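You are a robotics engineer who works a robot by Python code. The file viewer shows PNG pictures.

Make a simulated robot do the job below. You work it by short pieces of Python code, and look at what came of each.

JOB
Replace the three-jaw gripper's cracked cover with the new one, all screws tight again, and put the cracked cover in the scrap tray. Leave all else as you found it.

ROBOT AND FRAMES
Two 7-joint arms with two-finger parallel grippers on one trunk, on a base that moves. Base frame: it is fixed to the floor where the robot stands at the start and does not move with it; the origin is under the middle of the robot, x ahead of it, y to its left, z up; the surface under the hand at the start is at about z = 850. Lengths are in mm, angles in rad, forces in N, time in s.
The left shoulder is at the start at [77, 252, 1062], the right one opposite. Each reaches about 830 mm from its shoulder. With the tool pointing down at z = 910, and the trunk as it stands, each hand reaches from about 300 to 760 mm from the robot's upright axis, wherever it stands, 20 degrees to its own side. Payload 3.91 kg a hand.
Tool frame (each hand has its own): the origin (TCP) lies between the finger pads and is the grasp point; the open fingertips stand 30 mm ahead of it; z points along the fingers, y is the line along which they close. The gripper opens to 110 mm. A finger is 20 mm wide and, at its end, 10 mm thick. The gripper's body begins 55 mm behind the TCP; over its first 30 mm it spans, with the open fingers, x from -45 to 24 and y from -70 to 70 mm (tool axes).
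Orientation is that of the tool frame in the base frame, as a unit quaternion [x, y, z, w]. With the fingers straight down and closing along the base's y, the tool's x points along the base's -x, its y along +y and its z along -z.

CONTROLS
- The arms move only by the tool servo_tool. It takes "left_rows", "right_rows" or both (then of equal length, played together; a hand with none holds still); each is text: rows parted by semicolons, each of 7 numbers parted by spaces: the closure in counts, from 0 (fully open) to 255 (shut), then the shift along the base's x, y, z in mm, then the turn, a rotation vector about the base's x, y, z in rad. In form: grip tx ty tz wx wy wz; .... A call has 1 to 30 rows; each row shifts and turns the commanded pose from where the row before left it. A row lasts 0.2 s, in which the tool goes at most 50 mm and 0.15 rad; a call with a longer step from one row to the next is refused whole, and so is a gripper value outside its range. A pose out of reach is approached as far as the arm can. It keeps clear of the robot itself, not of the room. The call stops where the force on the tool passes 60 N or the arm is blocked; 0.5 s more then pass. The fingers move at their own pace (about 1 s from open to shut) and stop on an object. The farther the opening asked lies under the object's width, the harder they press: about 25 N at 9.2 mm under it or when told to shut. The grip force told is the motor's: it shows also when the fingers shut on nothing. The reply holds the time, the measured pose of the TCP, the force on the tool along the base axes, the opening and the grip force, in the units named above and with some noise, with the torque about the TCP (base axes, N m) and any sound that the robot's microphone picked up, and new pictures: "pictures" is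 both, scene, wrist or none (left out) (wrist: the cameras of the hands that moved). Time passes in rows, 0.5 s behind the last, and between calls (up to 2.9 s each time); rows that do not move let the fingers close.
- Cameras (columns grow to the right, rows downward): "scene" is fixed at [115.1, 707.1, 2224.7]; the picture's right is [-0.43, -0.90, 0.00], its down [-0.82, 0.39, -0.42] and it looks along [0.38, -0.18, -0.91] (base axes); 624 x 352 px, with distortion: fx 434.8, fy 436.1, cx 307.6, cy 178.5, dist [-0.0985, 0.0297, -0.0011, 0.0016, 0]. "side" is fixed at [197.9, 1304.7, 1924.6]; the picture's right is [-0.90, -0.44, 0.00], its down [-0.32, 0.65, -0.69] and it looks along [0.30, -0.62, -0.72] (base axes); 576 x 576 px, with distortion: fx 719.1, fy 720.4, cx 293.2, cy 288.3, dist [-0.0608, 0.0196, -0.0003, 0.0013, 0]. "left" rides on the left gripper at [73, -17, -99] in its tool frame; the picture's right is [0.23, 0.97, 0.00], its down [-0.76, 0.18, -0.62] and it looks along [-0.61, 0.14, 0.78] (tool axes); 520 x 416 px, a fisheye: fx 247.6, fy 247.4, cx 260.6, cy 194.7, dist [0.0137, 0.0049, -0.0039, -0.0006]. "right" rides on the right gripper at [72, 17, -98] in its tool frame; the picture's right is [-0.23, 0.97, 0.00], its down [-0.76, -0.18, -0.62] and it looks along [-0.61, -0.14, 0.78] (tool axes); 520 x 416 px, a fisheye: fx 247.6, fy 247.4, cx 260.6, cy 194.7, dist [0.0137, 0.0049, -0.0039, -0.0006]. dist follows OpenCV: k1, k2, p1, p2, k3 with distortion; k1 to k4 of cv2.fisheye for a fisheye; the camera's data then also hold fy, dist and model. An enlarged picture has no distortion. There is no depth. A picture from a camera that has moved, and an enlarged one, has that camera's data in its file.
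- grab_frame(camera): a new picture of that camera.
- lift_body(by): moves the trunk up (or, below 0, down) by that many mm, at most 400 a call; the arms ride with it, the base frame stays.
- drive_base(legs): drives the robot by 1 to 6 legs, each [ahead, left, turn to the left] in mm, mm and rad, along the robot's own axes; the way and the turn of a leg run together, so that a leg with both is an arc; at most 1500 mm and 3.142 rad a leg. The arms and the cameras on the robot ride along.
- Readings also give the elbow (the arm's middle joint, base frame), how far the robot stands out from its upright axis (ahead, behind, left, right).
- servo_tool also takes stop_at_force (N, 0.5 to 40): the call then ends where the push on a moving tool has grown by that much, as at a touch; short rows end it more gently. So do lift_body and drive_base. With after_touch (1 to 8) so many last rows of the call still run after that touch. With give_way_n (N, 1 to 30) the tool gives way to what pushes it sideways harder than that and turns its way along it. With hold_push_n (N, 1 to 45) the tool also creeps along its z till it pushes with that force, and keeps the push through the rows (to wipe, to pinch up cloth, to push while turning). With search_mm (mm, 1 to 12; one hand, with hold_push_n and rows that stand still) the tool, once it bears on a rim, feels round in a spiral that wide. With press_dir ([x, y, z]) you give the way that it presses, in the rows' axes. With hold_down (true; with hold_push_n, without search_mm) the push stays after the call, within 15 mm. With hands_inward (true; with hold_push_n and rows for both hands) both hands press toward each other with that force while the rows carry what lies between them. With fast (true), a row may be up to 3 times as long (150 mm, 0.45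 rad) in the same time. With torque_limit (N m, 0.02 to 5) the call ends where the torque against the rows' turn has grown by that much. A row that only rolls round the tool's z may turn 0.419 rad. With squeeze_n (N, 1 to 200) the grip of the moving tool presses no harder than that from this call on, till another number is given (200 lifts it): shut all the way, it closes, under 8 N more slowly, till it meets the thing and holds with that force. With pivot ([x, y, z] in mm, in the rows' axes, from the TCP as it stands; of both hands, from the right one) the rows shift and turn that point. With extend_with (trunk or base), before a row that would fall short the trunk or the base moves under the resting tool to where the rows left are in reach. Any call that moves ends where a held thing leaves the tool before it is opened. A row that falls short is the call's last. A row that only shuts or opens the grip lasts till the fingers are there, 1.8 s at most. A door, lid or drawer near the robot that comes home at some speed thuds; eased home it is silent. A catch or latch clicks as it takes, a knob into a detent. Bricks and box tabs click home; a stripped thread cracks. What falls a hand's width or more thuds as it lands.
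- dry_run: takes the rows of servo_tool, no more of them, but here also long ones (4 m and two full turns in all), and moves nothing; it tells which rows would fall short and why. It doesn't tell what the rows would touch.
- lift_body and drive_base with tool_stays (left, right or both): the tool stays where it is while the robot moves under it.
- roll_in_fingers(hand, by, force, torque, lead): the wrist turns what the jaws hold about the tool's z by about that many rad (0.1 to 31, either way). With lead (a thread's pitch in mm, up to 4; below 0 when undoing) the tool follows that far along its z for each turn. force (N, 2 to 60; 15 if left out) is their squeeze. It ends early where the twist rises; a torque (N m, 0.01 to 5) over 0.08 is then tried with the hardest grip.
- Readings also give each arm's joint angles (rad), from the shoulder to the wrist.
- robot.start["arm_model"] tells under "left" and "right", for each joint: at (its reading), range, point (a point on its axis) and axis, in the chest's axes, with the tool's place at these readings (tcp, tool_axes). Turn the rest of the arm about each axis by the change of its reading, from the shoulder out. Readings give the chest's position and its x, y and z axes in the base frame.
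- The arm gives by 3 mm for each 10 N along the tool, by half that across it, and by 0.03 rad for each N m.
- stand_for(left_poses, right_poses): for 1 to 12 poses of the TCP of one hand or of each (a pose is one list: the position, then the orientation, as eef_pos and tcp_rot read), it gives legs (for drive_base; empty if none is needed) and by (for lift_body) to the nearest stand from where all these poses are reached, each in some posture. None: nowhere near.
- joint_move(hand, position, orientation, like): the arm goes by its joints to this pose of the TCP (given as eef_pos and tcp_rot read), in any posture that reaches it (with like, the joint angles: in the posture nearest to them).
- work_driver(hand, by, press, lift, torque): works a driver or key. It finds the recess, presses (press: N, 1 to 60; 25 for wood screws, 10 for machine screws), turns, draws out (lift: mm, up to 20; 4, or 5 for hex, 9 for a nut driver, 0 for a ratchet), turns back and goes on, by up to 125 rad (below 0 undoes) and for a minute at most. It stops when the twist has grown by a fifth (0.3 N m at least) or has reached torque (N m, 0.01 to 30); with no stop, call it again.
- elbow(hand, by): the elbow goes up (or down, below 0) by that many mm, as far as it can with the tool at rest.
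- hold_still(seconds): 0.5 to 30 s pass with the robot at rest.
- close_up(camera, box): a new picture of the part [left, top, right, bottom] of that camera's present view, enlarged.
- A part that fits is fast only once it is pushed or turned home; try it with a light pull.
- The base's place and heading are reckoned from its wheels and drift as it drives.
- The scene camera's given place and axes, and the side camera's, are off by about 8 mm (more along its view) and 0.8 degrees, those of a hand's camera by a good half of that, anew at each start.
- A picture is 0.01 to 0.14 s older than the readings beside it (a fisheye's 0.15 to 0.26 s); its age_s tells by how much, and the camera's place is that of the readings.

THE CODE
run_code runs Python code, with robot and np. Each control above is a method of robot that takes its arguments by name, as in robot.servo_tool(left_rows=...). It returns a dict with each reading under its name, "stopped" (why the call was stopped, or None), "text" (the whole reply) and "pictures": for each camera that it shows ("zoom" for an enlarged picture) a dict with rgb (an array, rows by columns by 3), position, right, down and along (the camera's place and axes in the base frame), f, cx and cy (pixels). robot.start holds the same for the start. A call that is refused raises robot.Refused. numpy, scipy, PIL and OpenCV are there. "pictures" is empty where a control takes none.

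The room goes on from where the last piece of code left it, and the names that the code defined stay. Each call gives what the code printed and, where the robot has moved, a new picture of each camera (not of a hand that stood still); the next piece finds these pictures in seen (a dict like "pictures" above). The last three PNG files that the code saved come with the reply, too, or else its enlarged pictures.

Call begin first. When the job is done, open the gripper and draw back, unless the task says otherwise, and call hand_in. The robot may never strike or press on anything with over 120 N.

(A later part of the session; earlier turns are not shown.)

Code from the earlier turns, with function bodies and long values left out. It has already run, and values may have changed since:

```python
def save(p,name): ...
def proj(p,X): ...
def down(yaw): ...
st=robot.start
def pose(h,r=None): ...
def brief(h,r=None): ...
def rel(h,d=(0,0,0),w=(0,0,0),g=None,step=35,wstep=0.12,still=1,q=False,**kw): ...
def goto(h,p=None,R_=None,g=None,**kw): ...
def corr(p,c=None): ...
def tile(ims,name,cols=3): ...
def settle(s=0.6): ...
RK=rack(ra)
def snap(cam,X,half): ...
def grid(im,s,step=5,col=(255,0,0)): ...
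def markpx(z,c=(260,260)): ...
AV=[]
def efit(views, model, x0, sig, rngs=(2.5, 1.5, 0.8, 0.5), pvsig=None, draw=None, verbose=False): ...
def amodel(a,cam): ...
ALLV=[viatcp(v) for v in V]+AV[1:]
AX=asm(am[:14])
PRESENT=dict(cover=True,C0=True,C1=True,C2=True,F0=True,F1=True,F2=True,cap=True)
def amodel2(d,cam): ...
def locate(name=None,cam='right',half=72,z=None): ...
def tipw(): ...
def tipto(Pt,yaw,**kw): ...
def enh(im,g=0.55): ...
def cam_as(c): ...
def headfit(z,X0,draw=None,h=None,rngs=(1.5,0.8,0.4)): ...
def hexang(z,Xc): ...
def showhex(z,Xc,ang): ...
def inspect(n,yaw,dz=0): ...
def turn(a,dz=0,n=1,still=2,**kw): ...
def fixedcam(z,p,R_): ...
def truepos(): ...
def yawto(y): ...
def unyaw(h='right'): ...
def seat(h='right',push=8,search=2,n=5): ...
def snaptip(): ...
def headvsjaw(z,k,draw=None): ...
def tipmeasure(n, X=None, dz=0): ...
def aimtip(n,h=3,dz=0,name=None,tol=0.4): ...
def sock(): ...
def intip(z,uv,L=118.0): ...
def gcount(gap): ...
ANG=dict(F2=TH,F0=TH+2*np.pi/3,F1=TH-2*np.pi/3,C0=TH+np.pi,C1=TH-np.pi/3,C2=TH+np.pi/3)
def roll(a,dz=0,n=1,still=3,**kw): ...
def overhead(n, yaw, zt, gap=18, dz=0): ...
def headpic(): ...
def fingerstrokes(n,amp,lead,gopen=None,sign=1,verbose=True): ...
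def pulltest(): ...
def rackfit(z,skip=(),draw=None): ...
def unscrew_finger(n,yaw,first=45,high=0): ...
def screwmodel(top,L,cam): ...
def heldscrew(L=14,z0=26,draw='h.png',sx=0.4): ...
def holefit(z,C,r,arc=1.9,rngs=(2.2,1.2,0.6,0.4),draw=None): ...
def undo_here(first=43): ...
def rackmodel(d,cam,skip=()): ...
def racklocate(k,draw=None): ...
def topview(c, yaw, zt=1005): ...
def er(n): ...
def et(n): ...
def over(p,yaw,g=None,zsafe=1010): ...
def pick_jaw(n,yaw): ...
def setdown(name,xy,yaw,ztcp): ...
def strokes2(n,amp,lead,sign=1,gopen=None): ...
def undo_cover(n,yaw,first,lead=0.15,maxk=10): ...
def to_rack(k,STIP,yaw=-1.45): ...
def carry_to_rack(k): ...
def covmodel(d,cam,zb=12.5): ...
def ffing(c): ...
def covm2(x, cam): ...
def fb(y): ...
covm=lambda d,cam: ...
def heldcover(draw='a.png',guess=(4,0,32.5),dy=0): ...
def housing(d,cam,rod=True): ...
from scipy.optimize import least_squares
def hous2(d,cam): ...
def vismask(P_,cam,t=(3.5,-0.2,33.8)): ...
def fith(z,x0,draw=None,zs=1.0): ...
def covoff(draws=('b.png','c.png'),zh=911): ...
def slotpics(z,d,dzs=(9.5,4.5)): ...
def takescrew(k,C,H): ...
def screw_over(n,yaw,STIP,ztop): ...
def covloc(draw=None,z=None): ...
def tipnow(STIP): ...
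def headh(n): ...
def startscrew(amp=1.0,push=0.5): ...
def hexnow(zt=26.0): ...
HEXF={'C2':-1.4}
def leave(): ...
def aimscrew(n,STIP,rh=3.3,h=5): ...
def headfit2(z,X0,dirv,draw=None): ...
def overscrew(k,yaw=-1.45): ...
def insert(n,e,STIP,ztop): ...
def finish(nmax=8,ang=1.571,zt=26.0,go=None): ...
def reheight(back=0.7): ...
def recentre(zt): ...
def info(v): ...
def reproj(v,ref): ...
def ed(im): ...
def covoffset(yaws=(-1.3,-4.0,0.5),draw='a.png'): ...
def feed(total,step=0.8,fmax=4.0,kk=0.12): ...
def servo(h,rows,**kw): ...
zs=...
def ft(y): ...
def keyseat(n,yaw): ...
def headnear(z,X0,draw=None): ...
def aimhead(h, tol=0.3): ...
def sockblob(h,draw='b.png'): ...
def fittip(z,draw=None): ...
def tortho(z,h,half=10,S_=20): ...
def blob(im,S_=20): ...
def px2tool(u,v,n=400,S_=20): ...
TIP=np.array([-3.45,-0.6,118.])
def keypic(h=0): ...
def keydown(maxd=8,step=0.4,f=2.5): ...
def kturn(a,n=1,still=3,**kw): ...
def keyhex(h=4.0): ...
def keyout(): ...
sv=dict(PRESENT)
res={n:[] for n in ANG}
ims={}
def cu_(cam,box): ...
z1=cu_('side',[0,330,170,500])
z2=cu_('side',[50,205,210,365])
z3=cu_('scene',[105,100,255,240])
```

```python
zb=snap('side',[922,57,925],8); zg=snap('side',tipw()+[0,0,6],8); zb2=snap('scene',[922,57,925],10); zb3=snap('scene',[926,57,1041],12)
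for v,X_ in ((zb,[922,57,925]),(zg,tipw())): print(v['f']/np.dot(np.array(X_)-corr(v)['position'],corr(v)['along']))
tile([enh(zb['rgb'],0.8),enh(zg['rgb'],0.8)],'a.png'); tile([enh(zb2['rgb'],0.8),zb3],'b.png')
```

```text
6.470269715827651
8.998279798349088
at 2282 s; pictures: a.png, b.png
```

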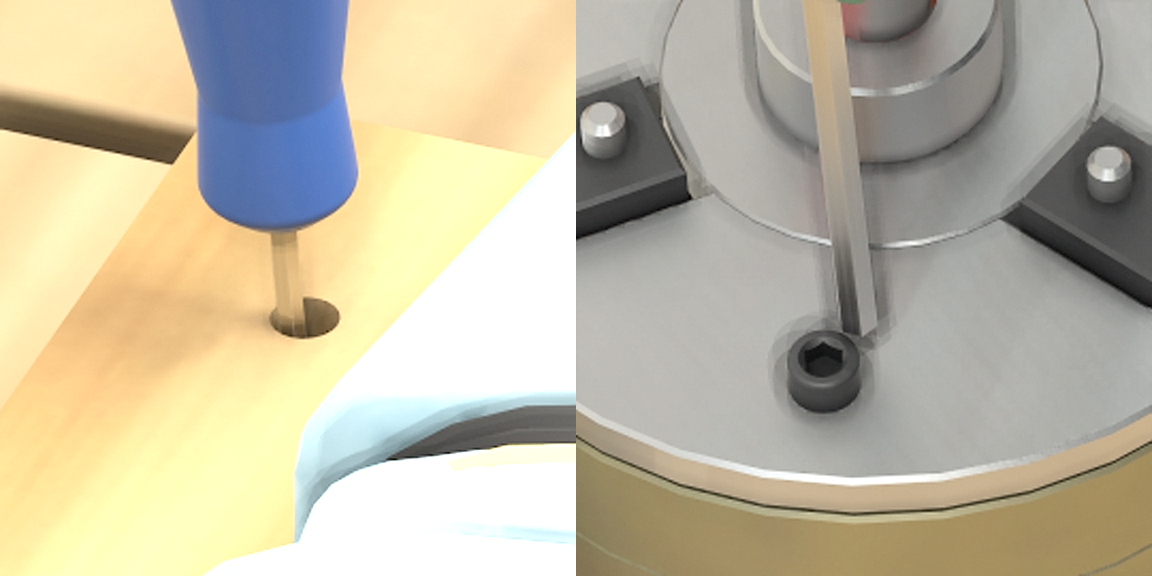

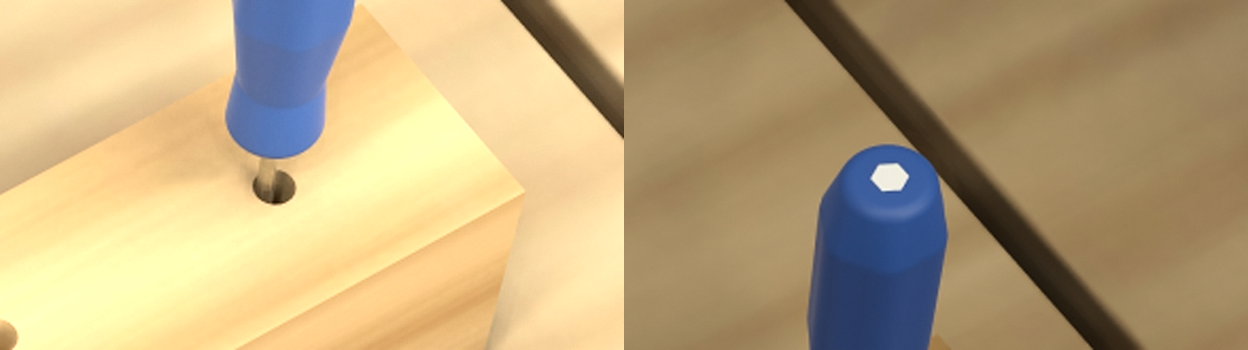

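```python
def keyin(a,h=3.0,f=2.5):
    # key is beside the head, h above; turn to match the hex (nearest), move over, go down
    cur=unyaw(); y=cur+((a-cur+np.pi/6)%(np.pi/3)-np.pi/6)
    if abs(y-cur)>0.02: yawto(y); settle(0.5); keyhex(h)
    e=keyhex.e; rel('right',[e[0],e[1],-(h-1.5)],q=True,still=4,step=3); keyin.i0=keypic(1.5)
    w=keydown(f=f); keyin.i1=keypic(0); return w
yawto(-1.07); settle(0.5); R_=pose('right')[1]; 
# put the tip 5.5 mm beyond the head again
e=keyhex.e; want=R_.apply([5.5,0,0]); rel('right',[e[0]-want[0],e[1]-want[1],0],q=True,still=4); a=keyhex(3)
w=keyin(a)
for i in range(6):
    rel('right',[0,0,-0.8],still=3,q=True); print(st['right_wrist_force'],st['right_ft_torque'],pose('right')[0])
tile([keyhex.im,keyin.i0,keyin.i1,keypic(0),enh(snap('side',AX['C2'],14)['rgb'],0.8)[100:450,120:470]],'a.png')
```

```text
hex -1.6 0.35 e [-2.87  4.53 -3.04] [(29, 32, 0.07)]
['0.4:-0,-1,-0.1', '0.8:1,-1,2.6']
[0.3, -0.6, 4.6] [-0.09, -0.03, 0.01] [ 581.   682.7 1039.4]
[1.6, -0.5, 5.2] [-0.04, -0.04, 0.03] [ 581.   682.7 1039.4]
[0.5, 0.8, 2.4] [0.03, 0.01, 0.01] [ 581.1  683.5 1036.7]
[0.2, -0.3, 3.1] [-0.01, 0.01, 0.01] [ 581.   683.5 1036.5]
[1.3, -0.3, 4.6] [-0.04, 0.01, 0.02] [ 581.   683.5 1036.4]
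[0.0, -0.8, 8.3] [-0.02, -0.03, 0.02] [ 580.9  683.5 1036.4]
at 2293 s; pictures: scene, right, side, a.png
```

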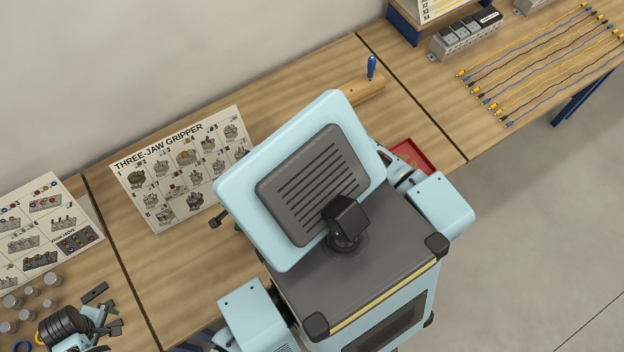

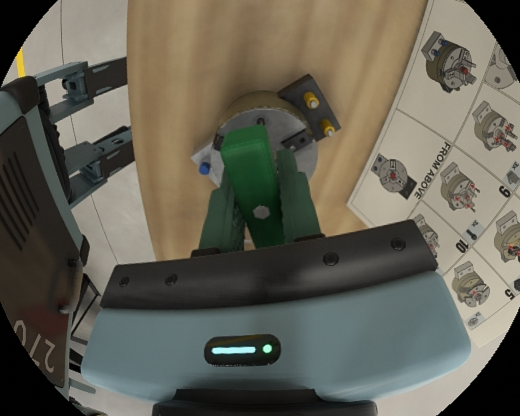

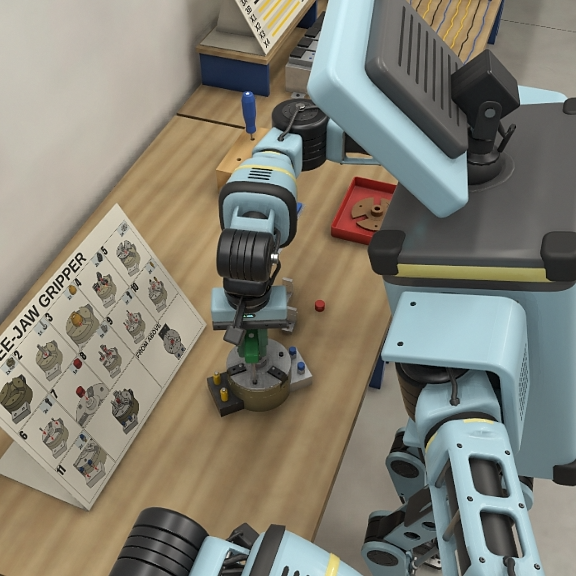

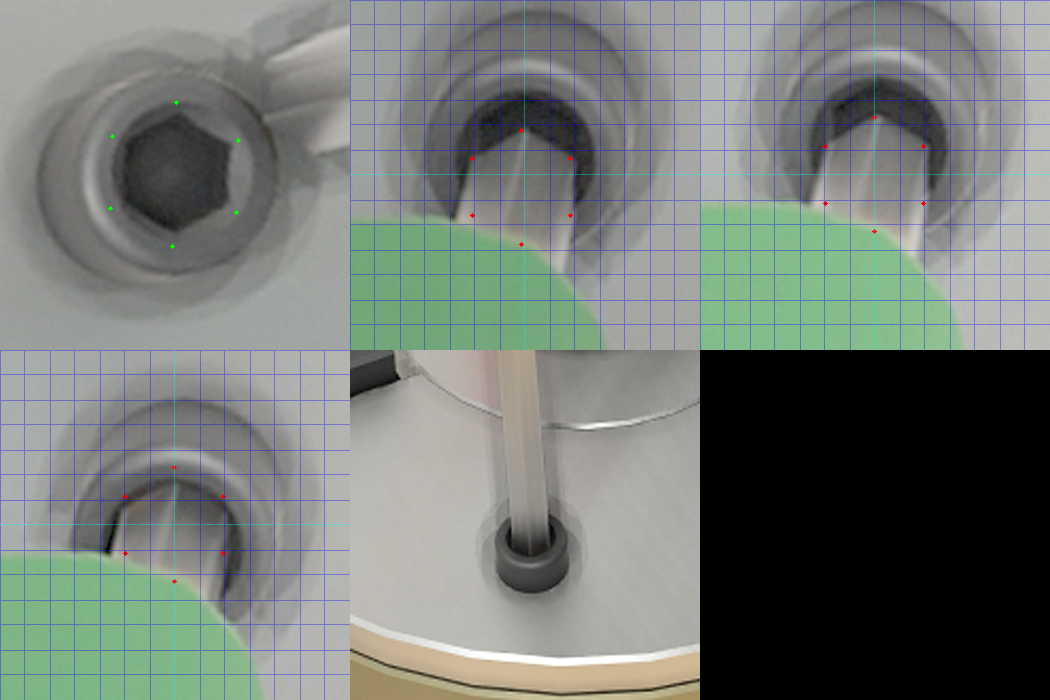

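```python
rel('right',[0,0,-3.0],step=1,still=3,q=True); print(st['right_wrist_force'],st['right_ft_torque']); log=[]
for i in range(7):
    T,F=kturn(-0.1,still=0); log.append('%.2f: T %.2f F %.0f,%.0f,%.0f'%(0.1*(i+1),T,*F))
    if T>0.6 or np.hypot(*F[:2])>8: break
print('\n'.join(log)); i1=keypic(0); s1=enh(snap('side',AX['C2'],14)['rgb'],0.8)[100:450,120:470]
keyout(); a=keyhex(3); tile([i1,s1,keyhex.im],'a.png'); brief('right')
```

```text
[0.8, -0.9, 14.9] [-0.11, -0.08, -0.01]
0.10: T 0.05 F 1,0,14
0.20: T 0.06 F 1,-1,14
0.30: T 0.08 F 0,-0,14
0.40: T 0.07 F 1,-1,14
0.50: T 0.02 F 0,-1,14
0.60: T 0.00 F -0,0,14
0.70: T 0.07 F 0,-1,13
hex -9.8 0.38 e [ 1.01  5.82 -3.04] [(30, 32, 0.08)]
right t 2301.3 p [ 582.4  676.9 1038.9] yaw -1.773 z -0.003 -0.005 F [-0.4, -0.1, -0.9] T [0.01, -0.03, -0.02] gap 21.3 24.9 stop None
   > right joints allow a turn about the tool's z of: [2.443, -3.491]
at 2301 s; pictures: scene, right, side, a.png
```

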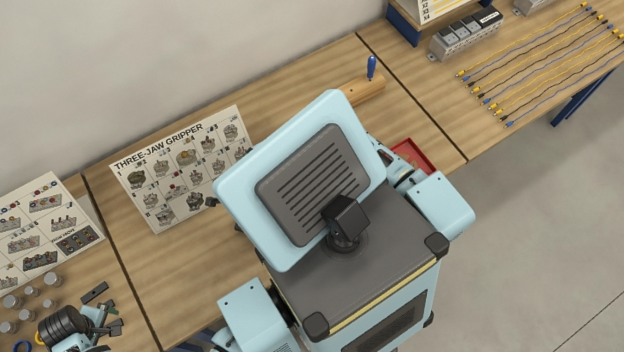

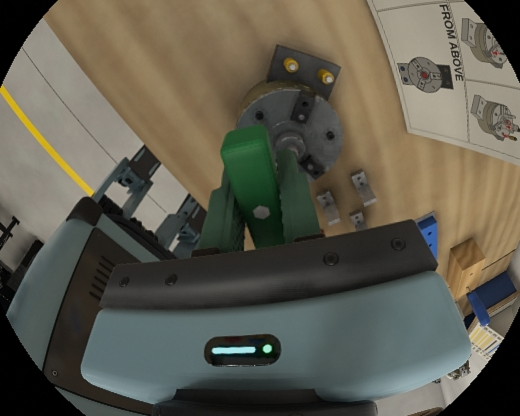

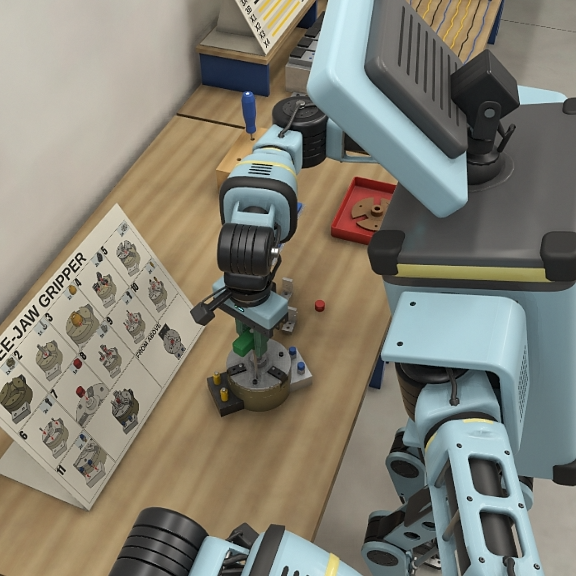

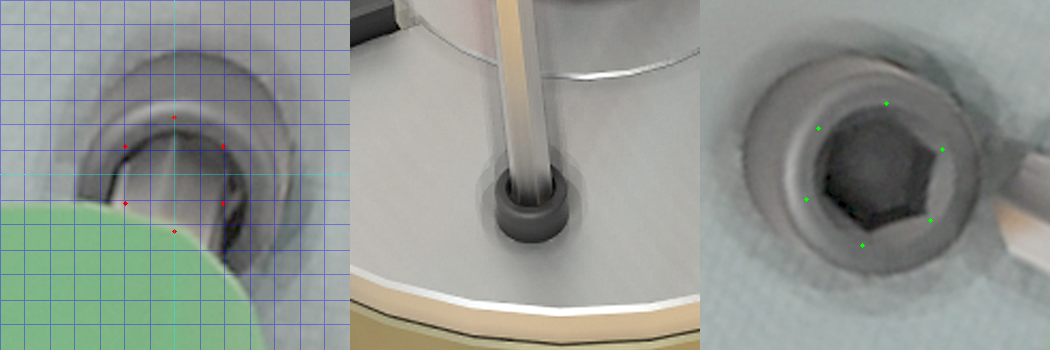

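```python
def keyre(yaw,h=3.0):
    # key is out beside the head: turn to yaw and put the tip 5.5 mm beyond the head again
    e=keyhex.e.copy(); yawto(yaw); settle(0.5); want=pose('right')[1].apply([5.5,0,0]); rel('right',[e[0]-want[0],e[1]-want[1],0],q=True,still=4); return keyhex(h)
def keypress(f):
    log=[]
    for i in range(16):
        F=st['right_wrist_force']
        if F[2]>f-1.2 or np.hypot(*F[:2])>5: break
        rel('right',[0,0,-min(1.5,max(0.6,(f-F[2])*0.15))],still=3,q=True); log.append('%.1f:%.0f,%.0f,%.0f'%(pose('right')[0][2],*st['right_wrist_force']))
    print(log)
def keyturn(tot,step=0.1):
    log=[]
    for i in range(int(round(tot/step))):
        T,F=kturn(-step,still=0); log.append('%.2f/%.0f,%.0f,%.0f'%(T,*F))
        if T>0.4 or np.hypot(*F[:2])>8: break
    print(log)
a=keyre(np.radians(-9.8-60)); w=keyin(a); keypress(22); i1=keypic(0); keyturn(0.8); keyout(); a=keyhex(3); tile([keyin.i0,i1,keyhex.im],'a.png'); brief('right')
```

```text
hex -9.8 0.38 e [-1.58  4.74 -3.04] [(29, 32, 0.07)]
['0.4:1,-4,1.8', '0.8:1,-4,2.1', '1.2:-1,-4,2.5', '1.6:0,-3,1.6', '2.0:1,-4,2.2', '2.4:0,-3,1.7', '2.8:1,-4,3.0']
['1034.5:2,-4,5', '1034.4:0,-3,6', '1034.4:1,-3,11', '1034.7:1,-3,13', '1034.8:0,-3,13', '1034.7:1,-2,19', '1034.7:0,-2,18', '1034.7:1,-1,20', '1034.7:0,-2,20', '1034.7:0,-2,22']
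['-0.05/1,-0,22', '0.02/-0,-1,23', '0.04/0,-1,22', '0.08/1,-1,22', '0.00/2,-2,23', '0.04/1,-2,22', '0.06/2,-0,22', '0.00/3,-2,22']
hex -12.3 0.34 e [-0.56  3.21 -3.02] [(22, 32, 0.09)]
right t 2327.3 p [ 583.2  678.5 1036.3] yaw -2.020 z -0.001 -0.006 F [-1.1, 0.2, -1.3] T [0.0, 0.0, -0.01] gap 21.3 24.6 stop None
   > right joints allow a turn about the tool's z of: [2.269, -3.665]
at 2327 s; pictures: scene, right, side, a.png
```

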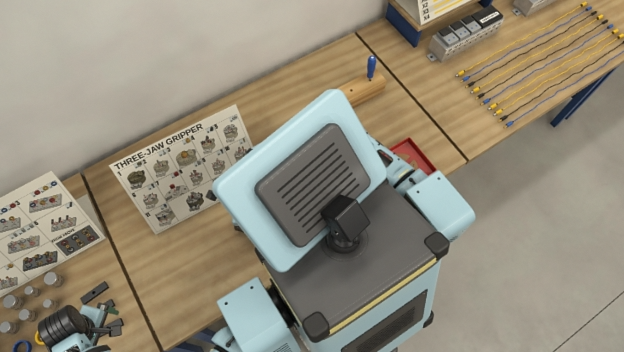

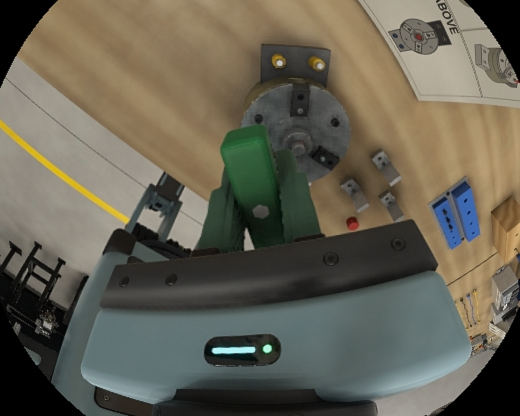

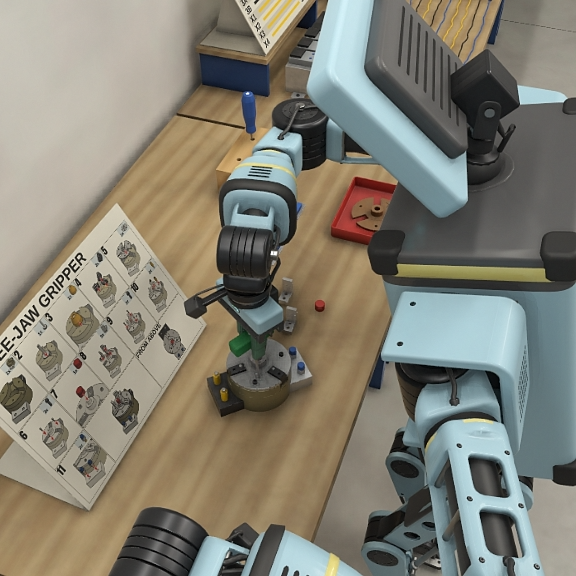

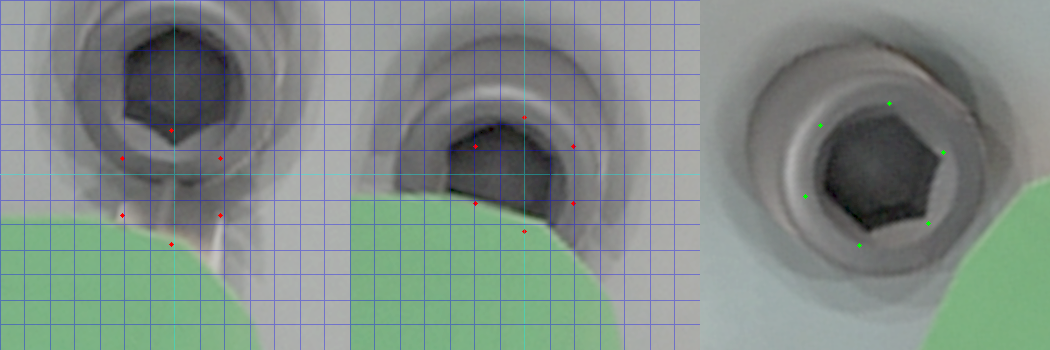

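```python
rel('right',[0,0,40],q=True,step=10)
def tipside(yaws=(-0.45,-2.02,-3.59)):
    V_=[]
    for yw in yaws:
        yawto(yw); settle(0.5); zs=snap('side',tipw(),12); V_.append((zs,pose('right')))
    tile([grid(enh(v[0]['rgb'],0.9),10,5) for v in V_],'a.png'); return V_
goto('right',[760,380,1085],-0.45,q=True); TV2=tipside()
z=snap('right',pose('right')[0]+[0,0,11],35); uv=markpx(z); print('mark',intip(z,uv,-11.8)); save(z,'b.png')
```

```text
mark [ -0.18  -0.45 -11.8 ]
at 2337 s; pictures: scene, right, side, a.png, b.png
```

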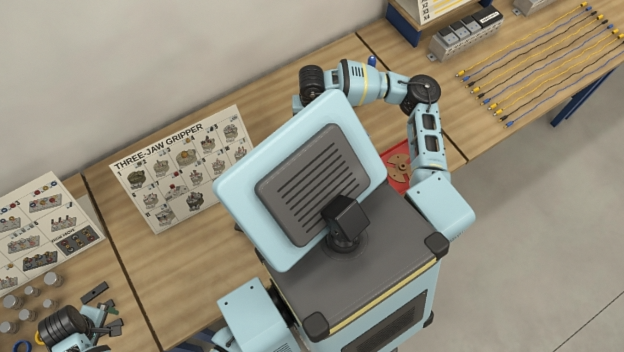

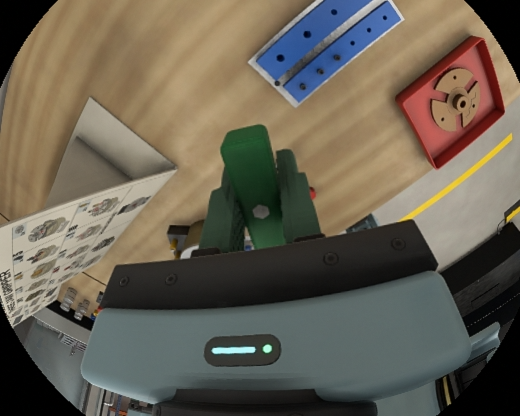

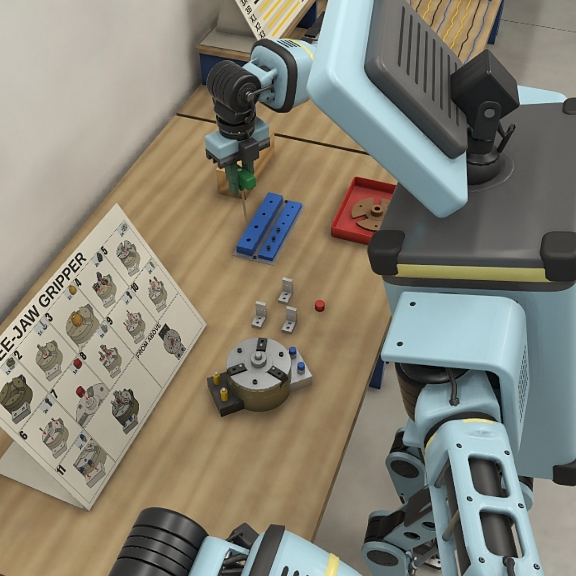

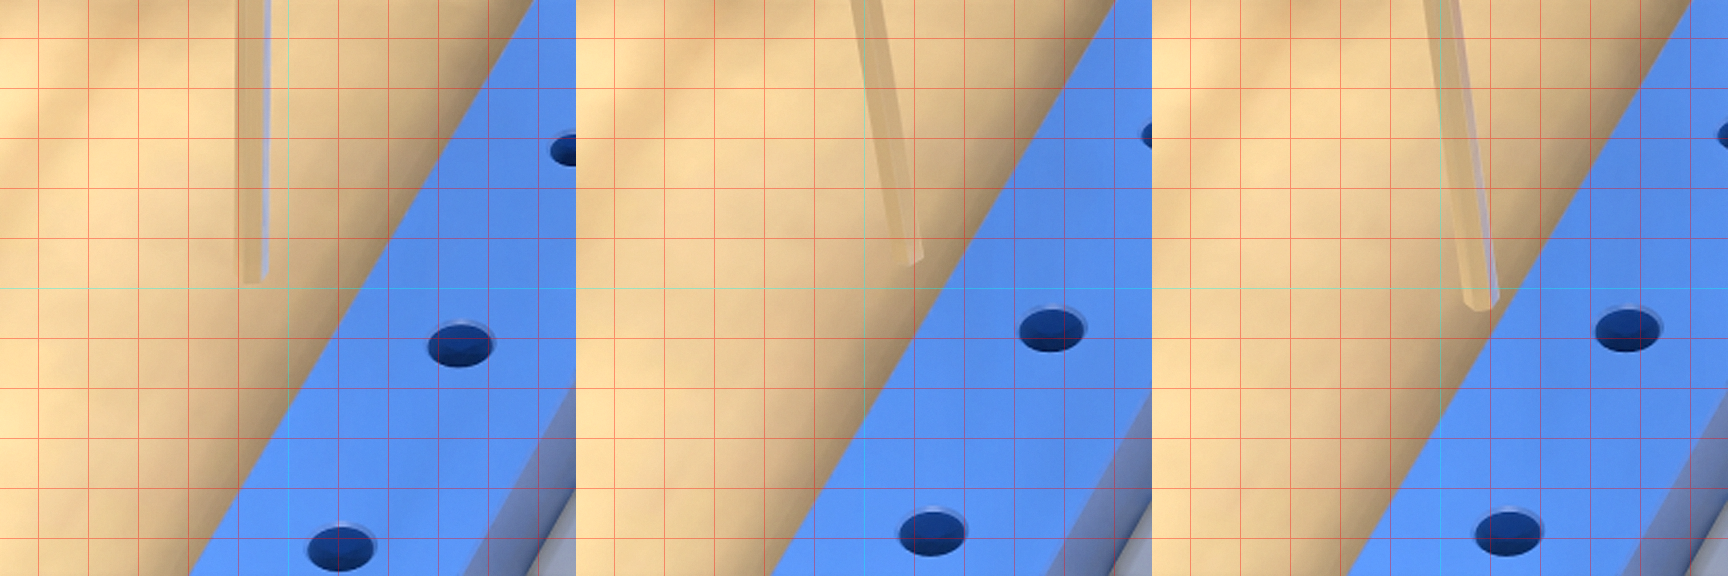

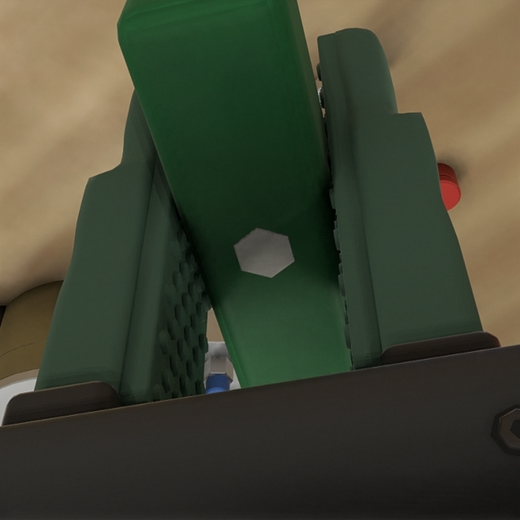

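```python
obs=[(252,276),(331,256),(329,302)]
so=least_squares(ft,[0,0,0,0]); print(so.x,so.fun,RK)
TIP=np.array([so.x[0],so.x[1],118.]); K=RK['K0']
yawto(-1.45); tipto(K+[0,0,30],-1.45,q=True); tipto(K+[0,0,5],-1.45,q=True,step=6,stop_at_force=3); settle(0.5)
zs=snap('side',K+[0,0,3],14); save(enh(zs['rgb'],0.9),'a.png'); print(proj(corr(zs),tipw()),proj(corr(zs),K))
```

```text
[-9.58  1.09  3.22  0.62] [ 0.18 -0.14 -0.28 -0.13  0.1   0.27] {'H0': array([738.83, 325.99, 860.36]), 'H1': array([742.11, 296.15, 860.36]), 'H2': array([745.38, 266.3 , 860.36]), 'H3': array([748.66, 236.46, 860.36]), 'H4': array([751.94, 206.61, 860.36]), 'H5': array([755.21, 176.77, 860.36]), 'K0': array([787.16, 326.26, 870.23]), 'K1': array([792.08, 281.48, 870.23]), 'K2': array([796.99, 236.71, 870.23]), 'K3': array([801.91, 191.94, 870.23])}
Traceback (most recent call last):
  File "code163", line 4, in <module>
    yawto(-1.45); tipto(K+[0,0,30],-1.45,q=True); tipto(K+[0,0,5],-1.45,q=True,step=6,stop_at_force=3); settle(0.5)
    ~~~~~^^^^^^^
  File "code45", line 5, in yawto
    cur=unyaw(); rel('right',w=[0,0,y-cur],wstep=0.35,q=True,pivot=[float(v) for v in down(cur).apply(TIP)])
                 ~~~^^^^^^^^^^^^^^^^^^^^^^^^^^^^^^^^^^^^^^^^^^^^^^^^^^^^^^^^^^^^^^^^^^^^^^^^^^^^^^^^^^^^^^^^
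  File "code9", line 22, in rel
    r=servo(h,rows[:30],**kw); rows=rows[30:]
  File "code143", line 2, in servo
    r=upd(robot.servo_tool(**{h+'_rows':fmt(rows)},**kw)); G[h]=int(rows[-1][0])
          ~~~~~~~~~~~~~~~~^^^^^^^^^^^^^^^^^^^^^^^^^^^^^^
Refused: row 1 steps farther than a row can; nothing moved
at 2337 s; pictures: scene, side
```

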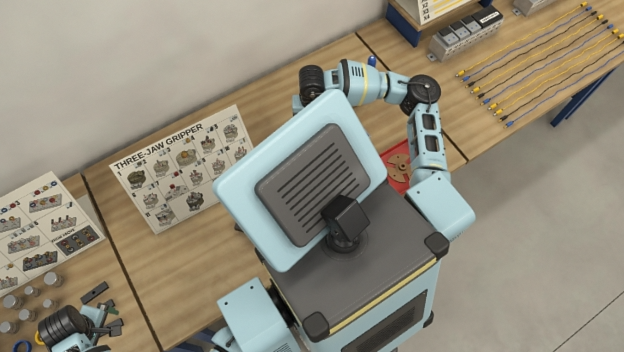

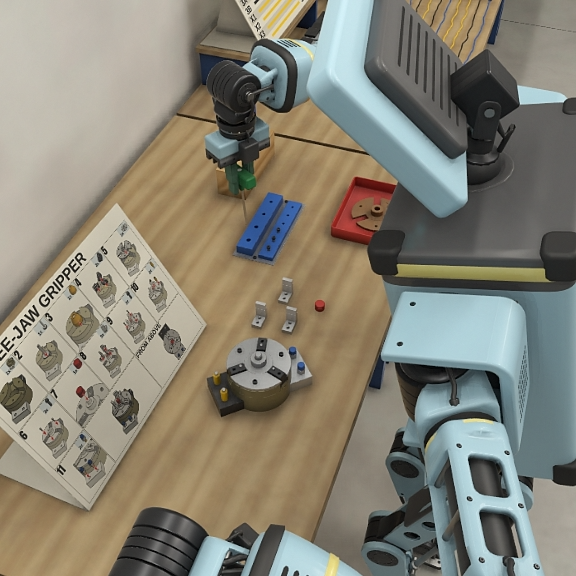

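```python
def yawto(y):
    cur=unyaw(); rel('right',w=[0,0,y-cur],wstep=0.14,q=True,pivot=[float(v) for v in down(cur).apply(TIP)])
yawto(-1.45); tipto(K+[0,0,30],-1.45,q=True); tipto(K+[0,0,5],-1.45,q=True,step=6,stop_at_force=3); settle(0.5)
zs=snap('side',K+[0,0,3],14); save(enh(zs['rgb'],0.9),'a.png'); print(proj(corr(zs),tipw()),proj(corr(zs),K))
```

```text
[279.96 278.57] [286.52 311.06]
at 2344 s; pictures: scene, right, side, a.png
```

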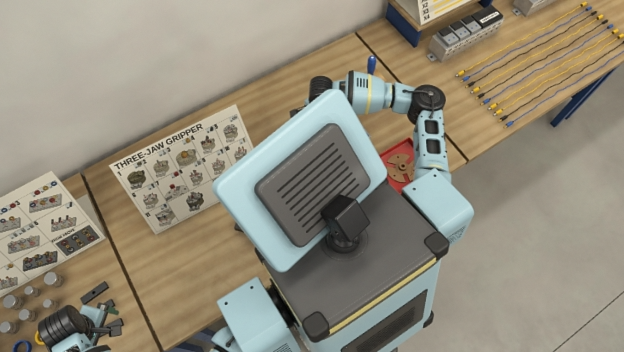

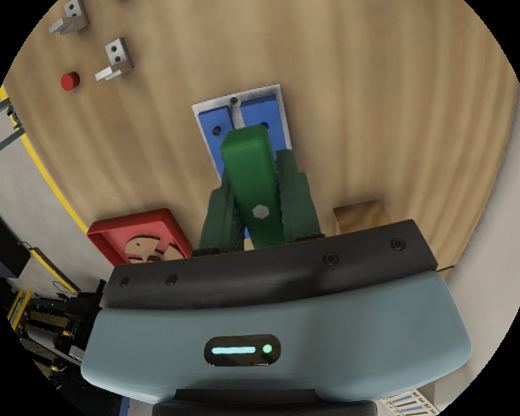

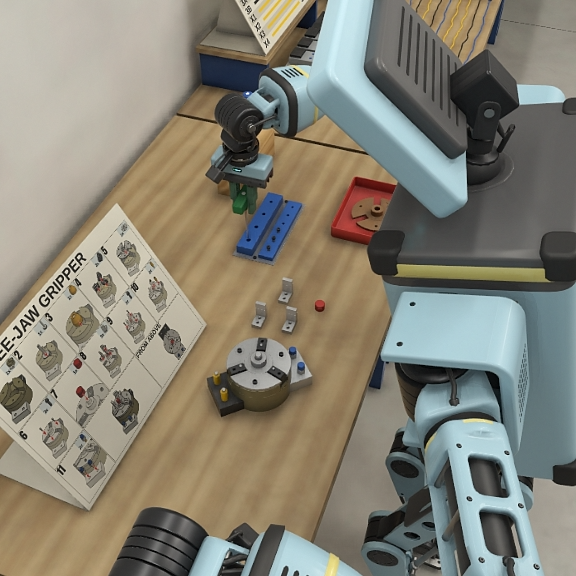

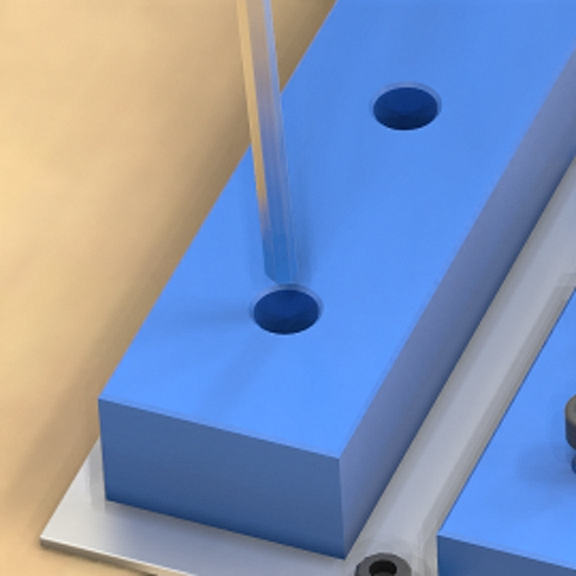

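```python
r=rel('right',[0,0,-12],step=1.5,stop_at_force=3,q=True); assert not r['stopped']
R_=pose('right')[1]; log=[]
for i in range(7):
    rel('right',R_.apply([-2,0,0]),q=True,still=2); log.append((2*(i+1),st['right_wrist_force']))
    if np.linalg.norm(st['right_wrist_force'])>8: break
print(log); rel('right',R_.apply([3.5,0,0]),q=True,still=2); print(st['right_wrist_force'])
rel('right',[0,0,30],step=4,q=True); settle(0.5)
TIP=np.array([0,0,118.]); z=snap('right',tipw(),10); save(grid(enh(tortho(z,0,10,25),0.6),25,1,col=(0,0,255)),'a.png')
```

```text
[(2, [0.5, 0.0, 0.0]), (4, [-0.7, 0.7, -1.3]), (6, [-0.5, 2.8, -0.8]), (8, [-1.0, 4.2, -1.1]), (10, [-0.7, 4.4, -1.8]), (12, [0.0, 4.5, -0.2]), (14, [1.4, 4.9, -1.3])]
[0.3, 2.0, -0.4]
at 2354 s; pictures: scene, right, side, a.png
```

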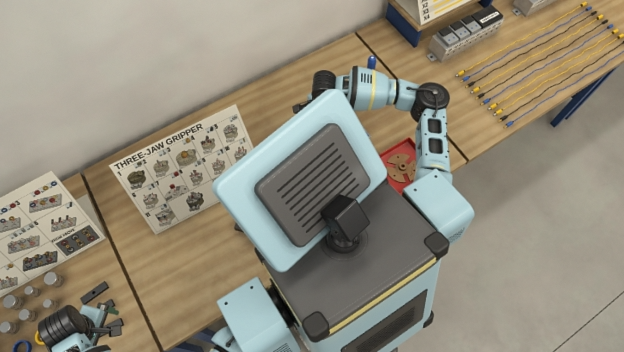

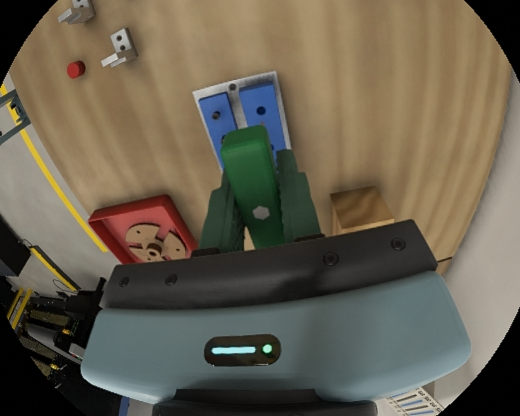

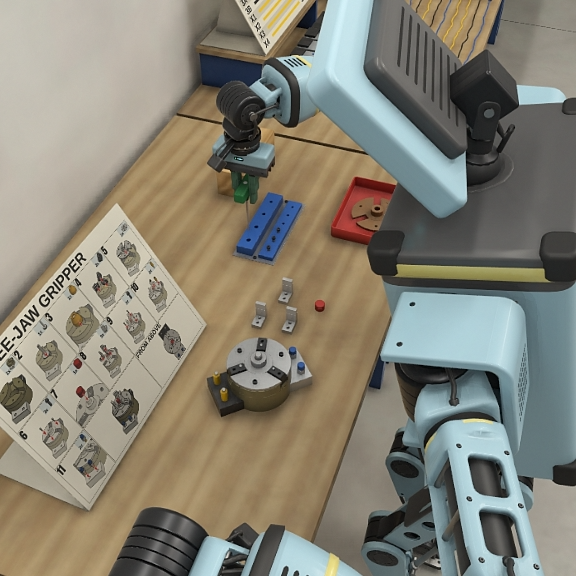

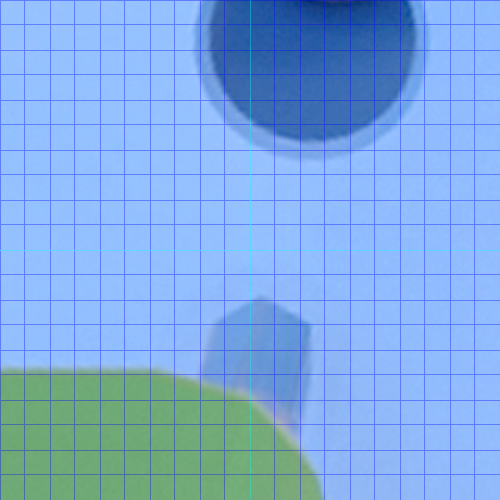

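```python
TIP=np.array([-4.2,0.45,118.]); R_=pose('right')[1]
rel('right',R_.apply([5.0,0,0]),q=True,still=2); r=rel('right',[0,0,-30],step=2,stop_at_force=3,q=True); assert not r['stopped']
log=[]
for d_ in (3,2,2,2,2,2):
    rel('right',R_.apply([-d_,0,0]),q=True,still=2); log.append(st['right_wrist_force'])
print(log); rel('right',R_.apply([7.5,0,0]),q=True,still=2,step=3); print(st['right_wrist_force'])
rel('right',[0,0,30],step=4,q=True); settle(0.5)
TIP=np.array([0,0,118.]); z=snap('right',tipw(),10); save(grid(enh(tortho(z,0,10,25),0.6),25,1,col=(0,0,255)),'a.png')
```

```text
[[0.5, 0.2, -0.7], [-0.7, 1.5, -0.4], [-0.5, 4.6, -1.1], [0.1, 5.4, -0.8], [-0.1, 4.3, -1.3], [0.6, 4.6, -0.1]]
[-0.3, 0.6, -0.3]
at 2366 s; pictures: scene, side, a.png
```

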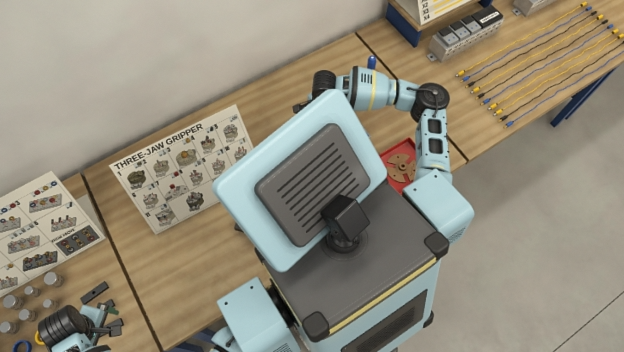

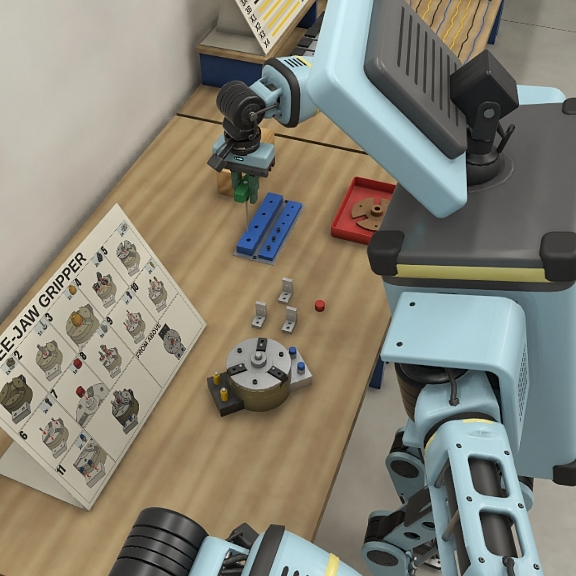

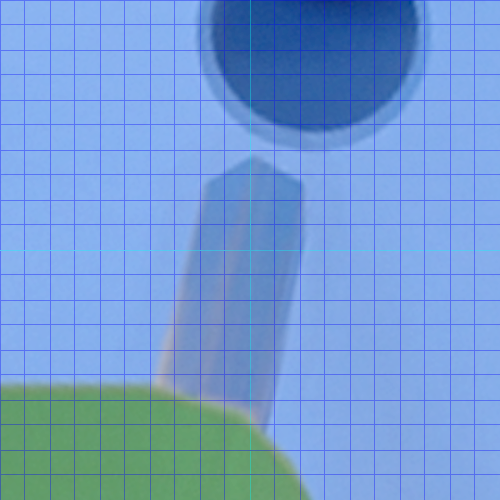

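```python
TIP=np.array([1.5,0.2,118.])
def keyhover(n,yaw,h=5.0):
    pt=AX[n]+down(yaw).apply([-6,0,0]); 
    if np.linalg.norm((tipw()-AX[n])[:2])>15:
        if tipw()[2]<975: rel('right',[0,0,982-tipw()[2]],q=True)
        R_=down(yaw); rel('right',np.r_[pt[:2],985]-R_.apply(TIP)-pose('right')[0],[0,0,yaw-unyaw()],q=True,wstep=0.15); tipto(np.r_[pt[:2],985],yaw,q=True)
        tipto(pt+[0,0,14],yaw,q=True,step=15)
    else:
        rel('right',[0,0,AX[n][2]+h+1-tipw()[2]],q=True,step=3); yawto(yaw)
    tipto(pt+[0,0,h],yaw,q=True,step=3,stop_at_force=3,still=3); settle(0.5)
    keyhover.h=tipw()[2]-AX[n][2]; return keyhex(0.5*(keyhover.h+h))
def keygo(n,yaw):
    a=keyhover(n,yaw); cur=unyaw(); y=cur+((a-cur+np.pi/6)%(np.pi/3)-np.pi/6)
    if abs(y-cur)>0.05: a=keyhover(n,y)
    keygo.a=np.degrees(a); e=keyhex.e; i0=keyhex.im
    rel('right',[e[0],e[1],0],q=True,still=3,step=3); rel('right',[0,0,-2],q=True,still=3); i1=keypic(3); z0=pose('right')[0][2]
    w=feed(11,0.7,fmax=7.0,kk=0.25); print('tip below head top',AX[n][2]-tipw()[2],'went',w)
    keygo.ims=[i0,i1,keypic(0),enh(snap('side',AX[n],14)['rgb'],0.8)[100:450,120:470]]
keygo('C2',np.radians(-70)); tile(keygo.ims,'a.png',4)
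```

```text
hex -15.5 0.41 e [-2.23  5.32 -4.84] [(29, 32, 0.07)]
hex -14.8 0.43 e [-2.8   5.09 -4.97] [(30, 32, 0.07)]
['0.7:-1,-0,-0.5', '1.4:-1,0,0.1', '2.1:-0,1,-1.5', '2.8:0,-1,-0.6', '3.5:0,0,-0.7', '4.2:-0,-0,-0.9', '4.9:0,0,-1.0', '5.6:0,-1,2.8', '6.3:2,-1,5.0', '7.0:-0,-1,5.2', '7.7:0,-1,6.9', '8.4:-0,-1,9.2']
tip below head top 0.7108253070186947 went 8.4
at 2387 s; pictures: scene, right, side, a.png
```

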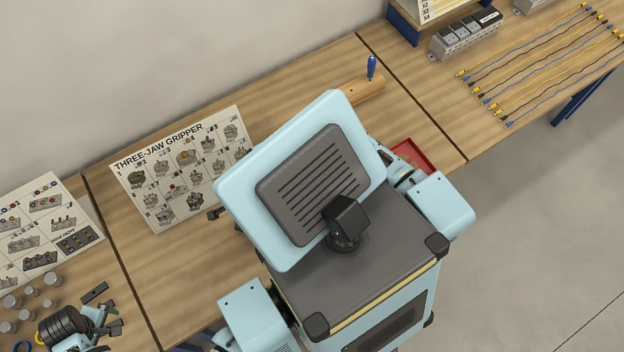

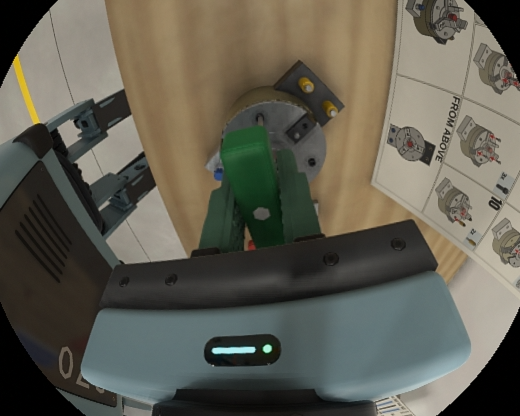

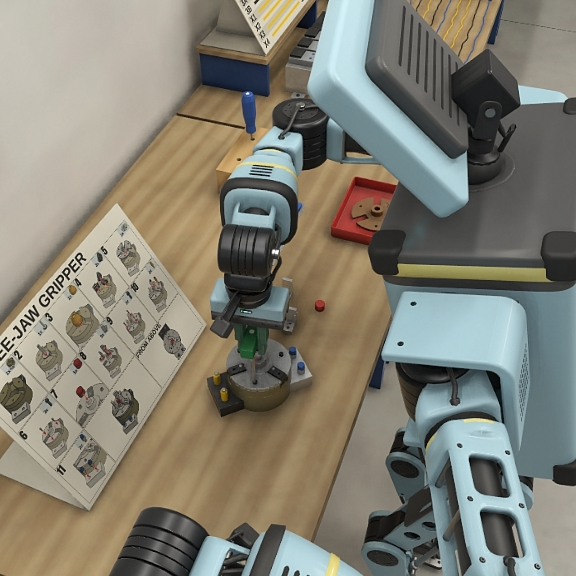

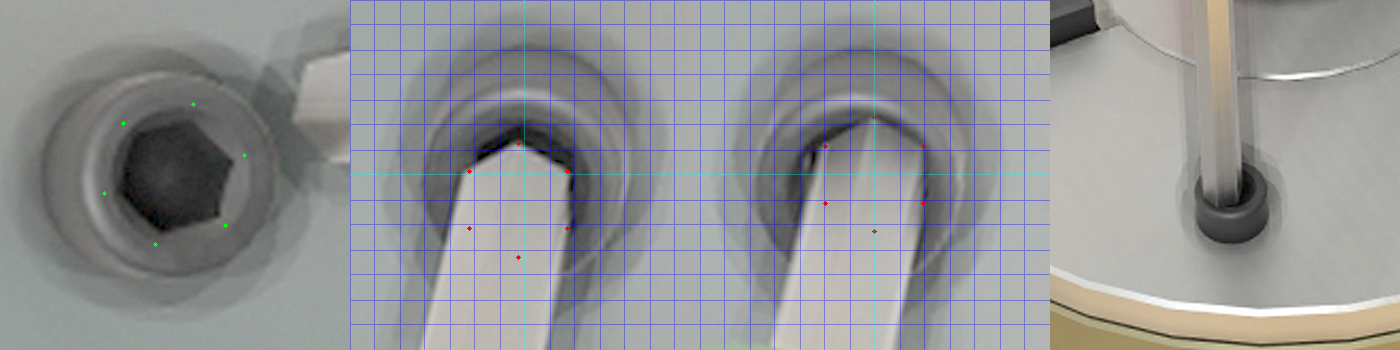

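```python
def keyadj(n,dx,dy):
    rel('right',[0,0,st['right_wrist_force'][2]*0.36+0.8],q=True,still=2,step=2); rel('right',pose('right')[1].apply([dx,dy,0]),q=True,still=3); i1=keypic(0)
    w=feed(9,0.7,fmax=7.0,kk=0.25); print('tip below head top',AX[n][2]-tipw()[2],'went',w)
    keygo.ims=[i1,keypic(0),enh(snap('side',AX[n],14)['rgb'],0.8)[100:450,120:470]]
keyadj('C2',-0.4,-0.7); tile(keygo.ims,'a.png',4)
```

```text
['0.7:-1,1,-0.3', '1.4:-1,-1,-0.4', '2.1:1,0,-0.3', '2.8:0,0,0.3', '3.5:-0,0,-1.6', '4.2:-0,-0,1.5', '4.9:0,-0,5.3', '5.6:-1,-0,4.2', '6.3:-0,-1,7.3']
tip below head top 4.512239006968912 went 6.300000000000001
at 2395 s; pictures: scene, right, side, a.png
```

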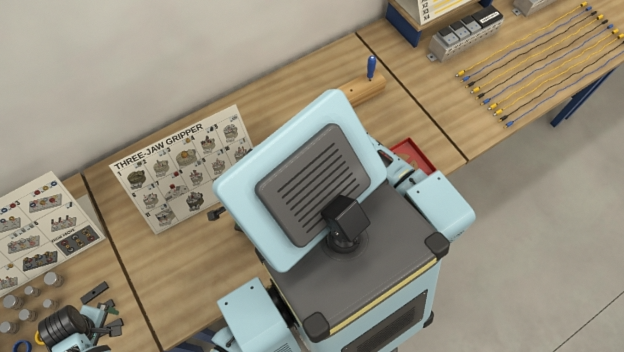

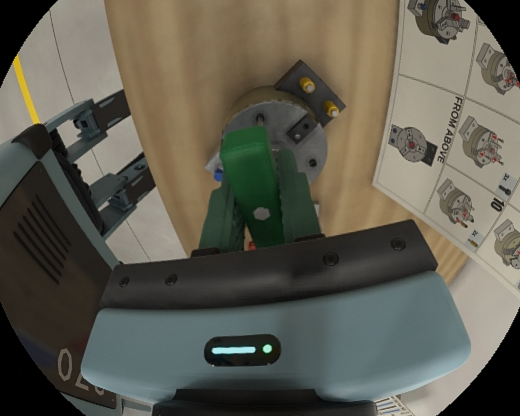

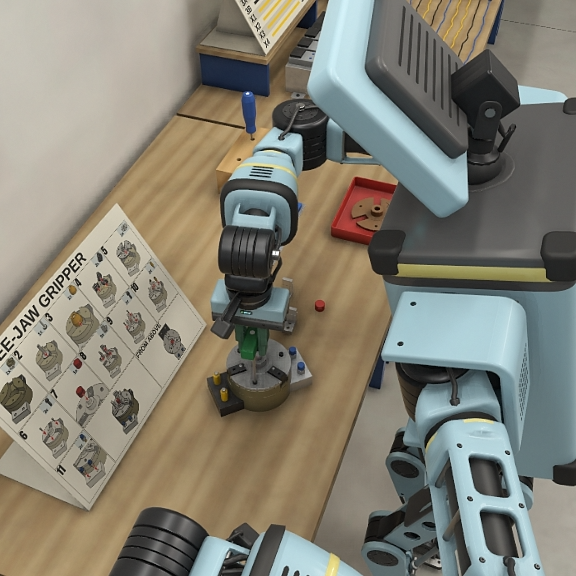

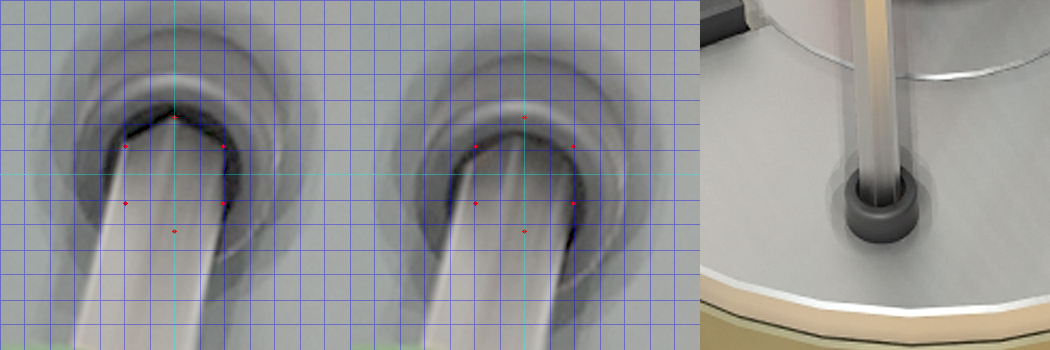

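```python
def keyfinish(n,f=22,tot=0.9):
    keypress(f); keyturn(tot); i1=keypic(0)
    rel('right',[0,0,st['right_wrist_force'][2]*0.36],step=2,q=True,still=2); rel('right',[0,0,8],step=2,q=True,still=2)
    a=keyhover(n,unyaw()); keyfinish.ims=[i1,keyhex.im,keypic(5)]; print(n,'hex before %.1f after %.1f'%(keygo.a,np.degrees(a))); return np.degrees(a)
HEXF['C2']=keyfinish('C2'); tile(keyfinish.ims,'a.png')
```

```text
['1035.3:0,-0,10', '1035.3:0,-1,14', '1035.3:0,-1,17', '1035.3:0,0,18', '1035.3:0,-1,17', '1035.3:1,-2,22']
['0.03/0,-2,20', '0.05/2,-2,20', '0.04/0,-2,21', '0.06/0,-3,20', '0.04/1,-1,21', '0.06/0,-2,22', '0.06/1,-2,19', '0.01/0,-1,20', '0.02/1,-1,20']
hex 21.4 0.40 e [ 2.32  4.12 -5.2 ] [(30, 32, 0.04)]
C2 hex before -14.8 after 21.4
at 2411 s; pictures: scene, right, side, a.png
```

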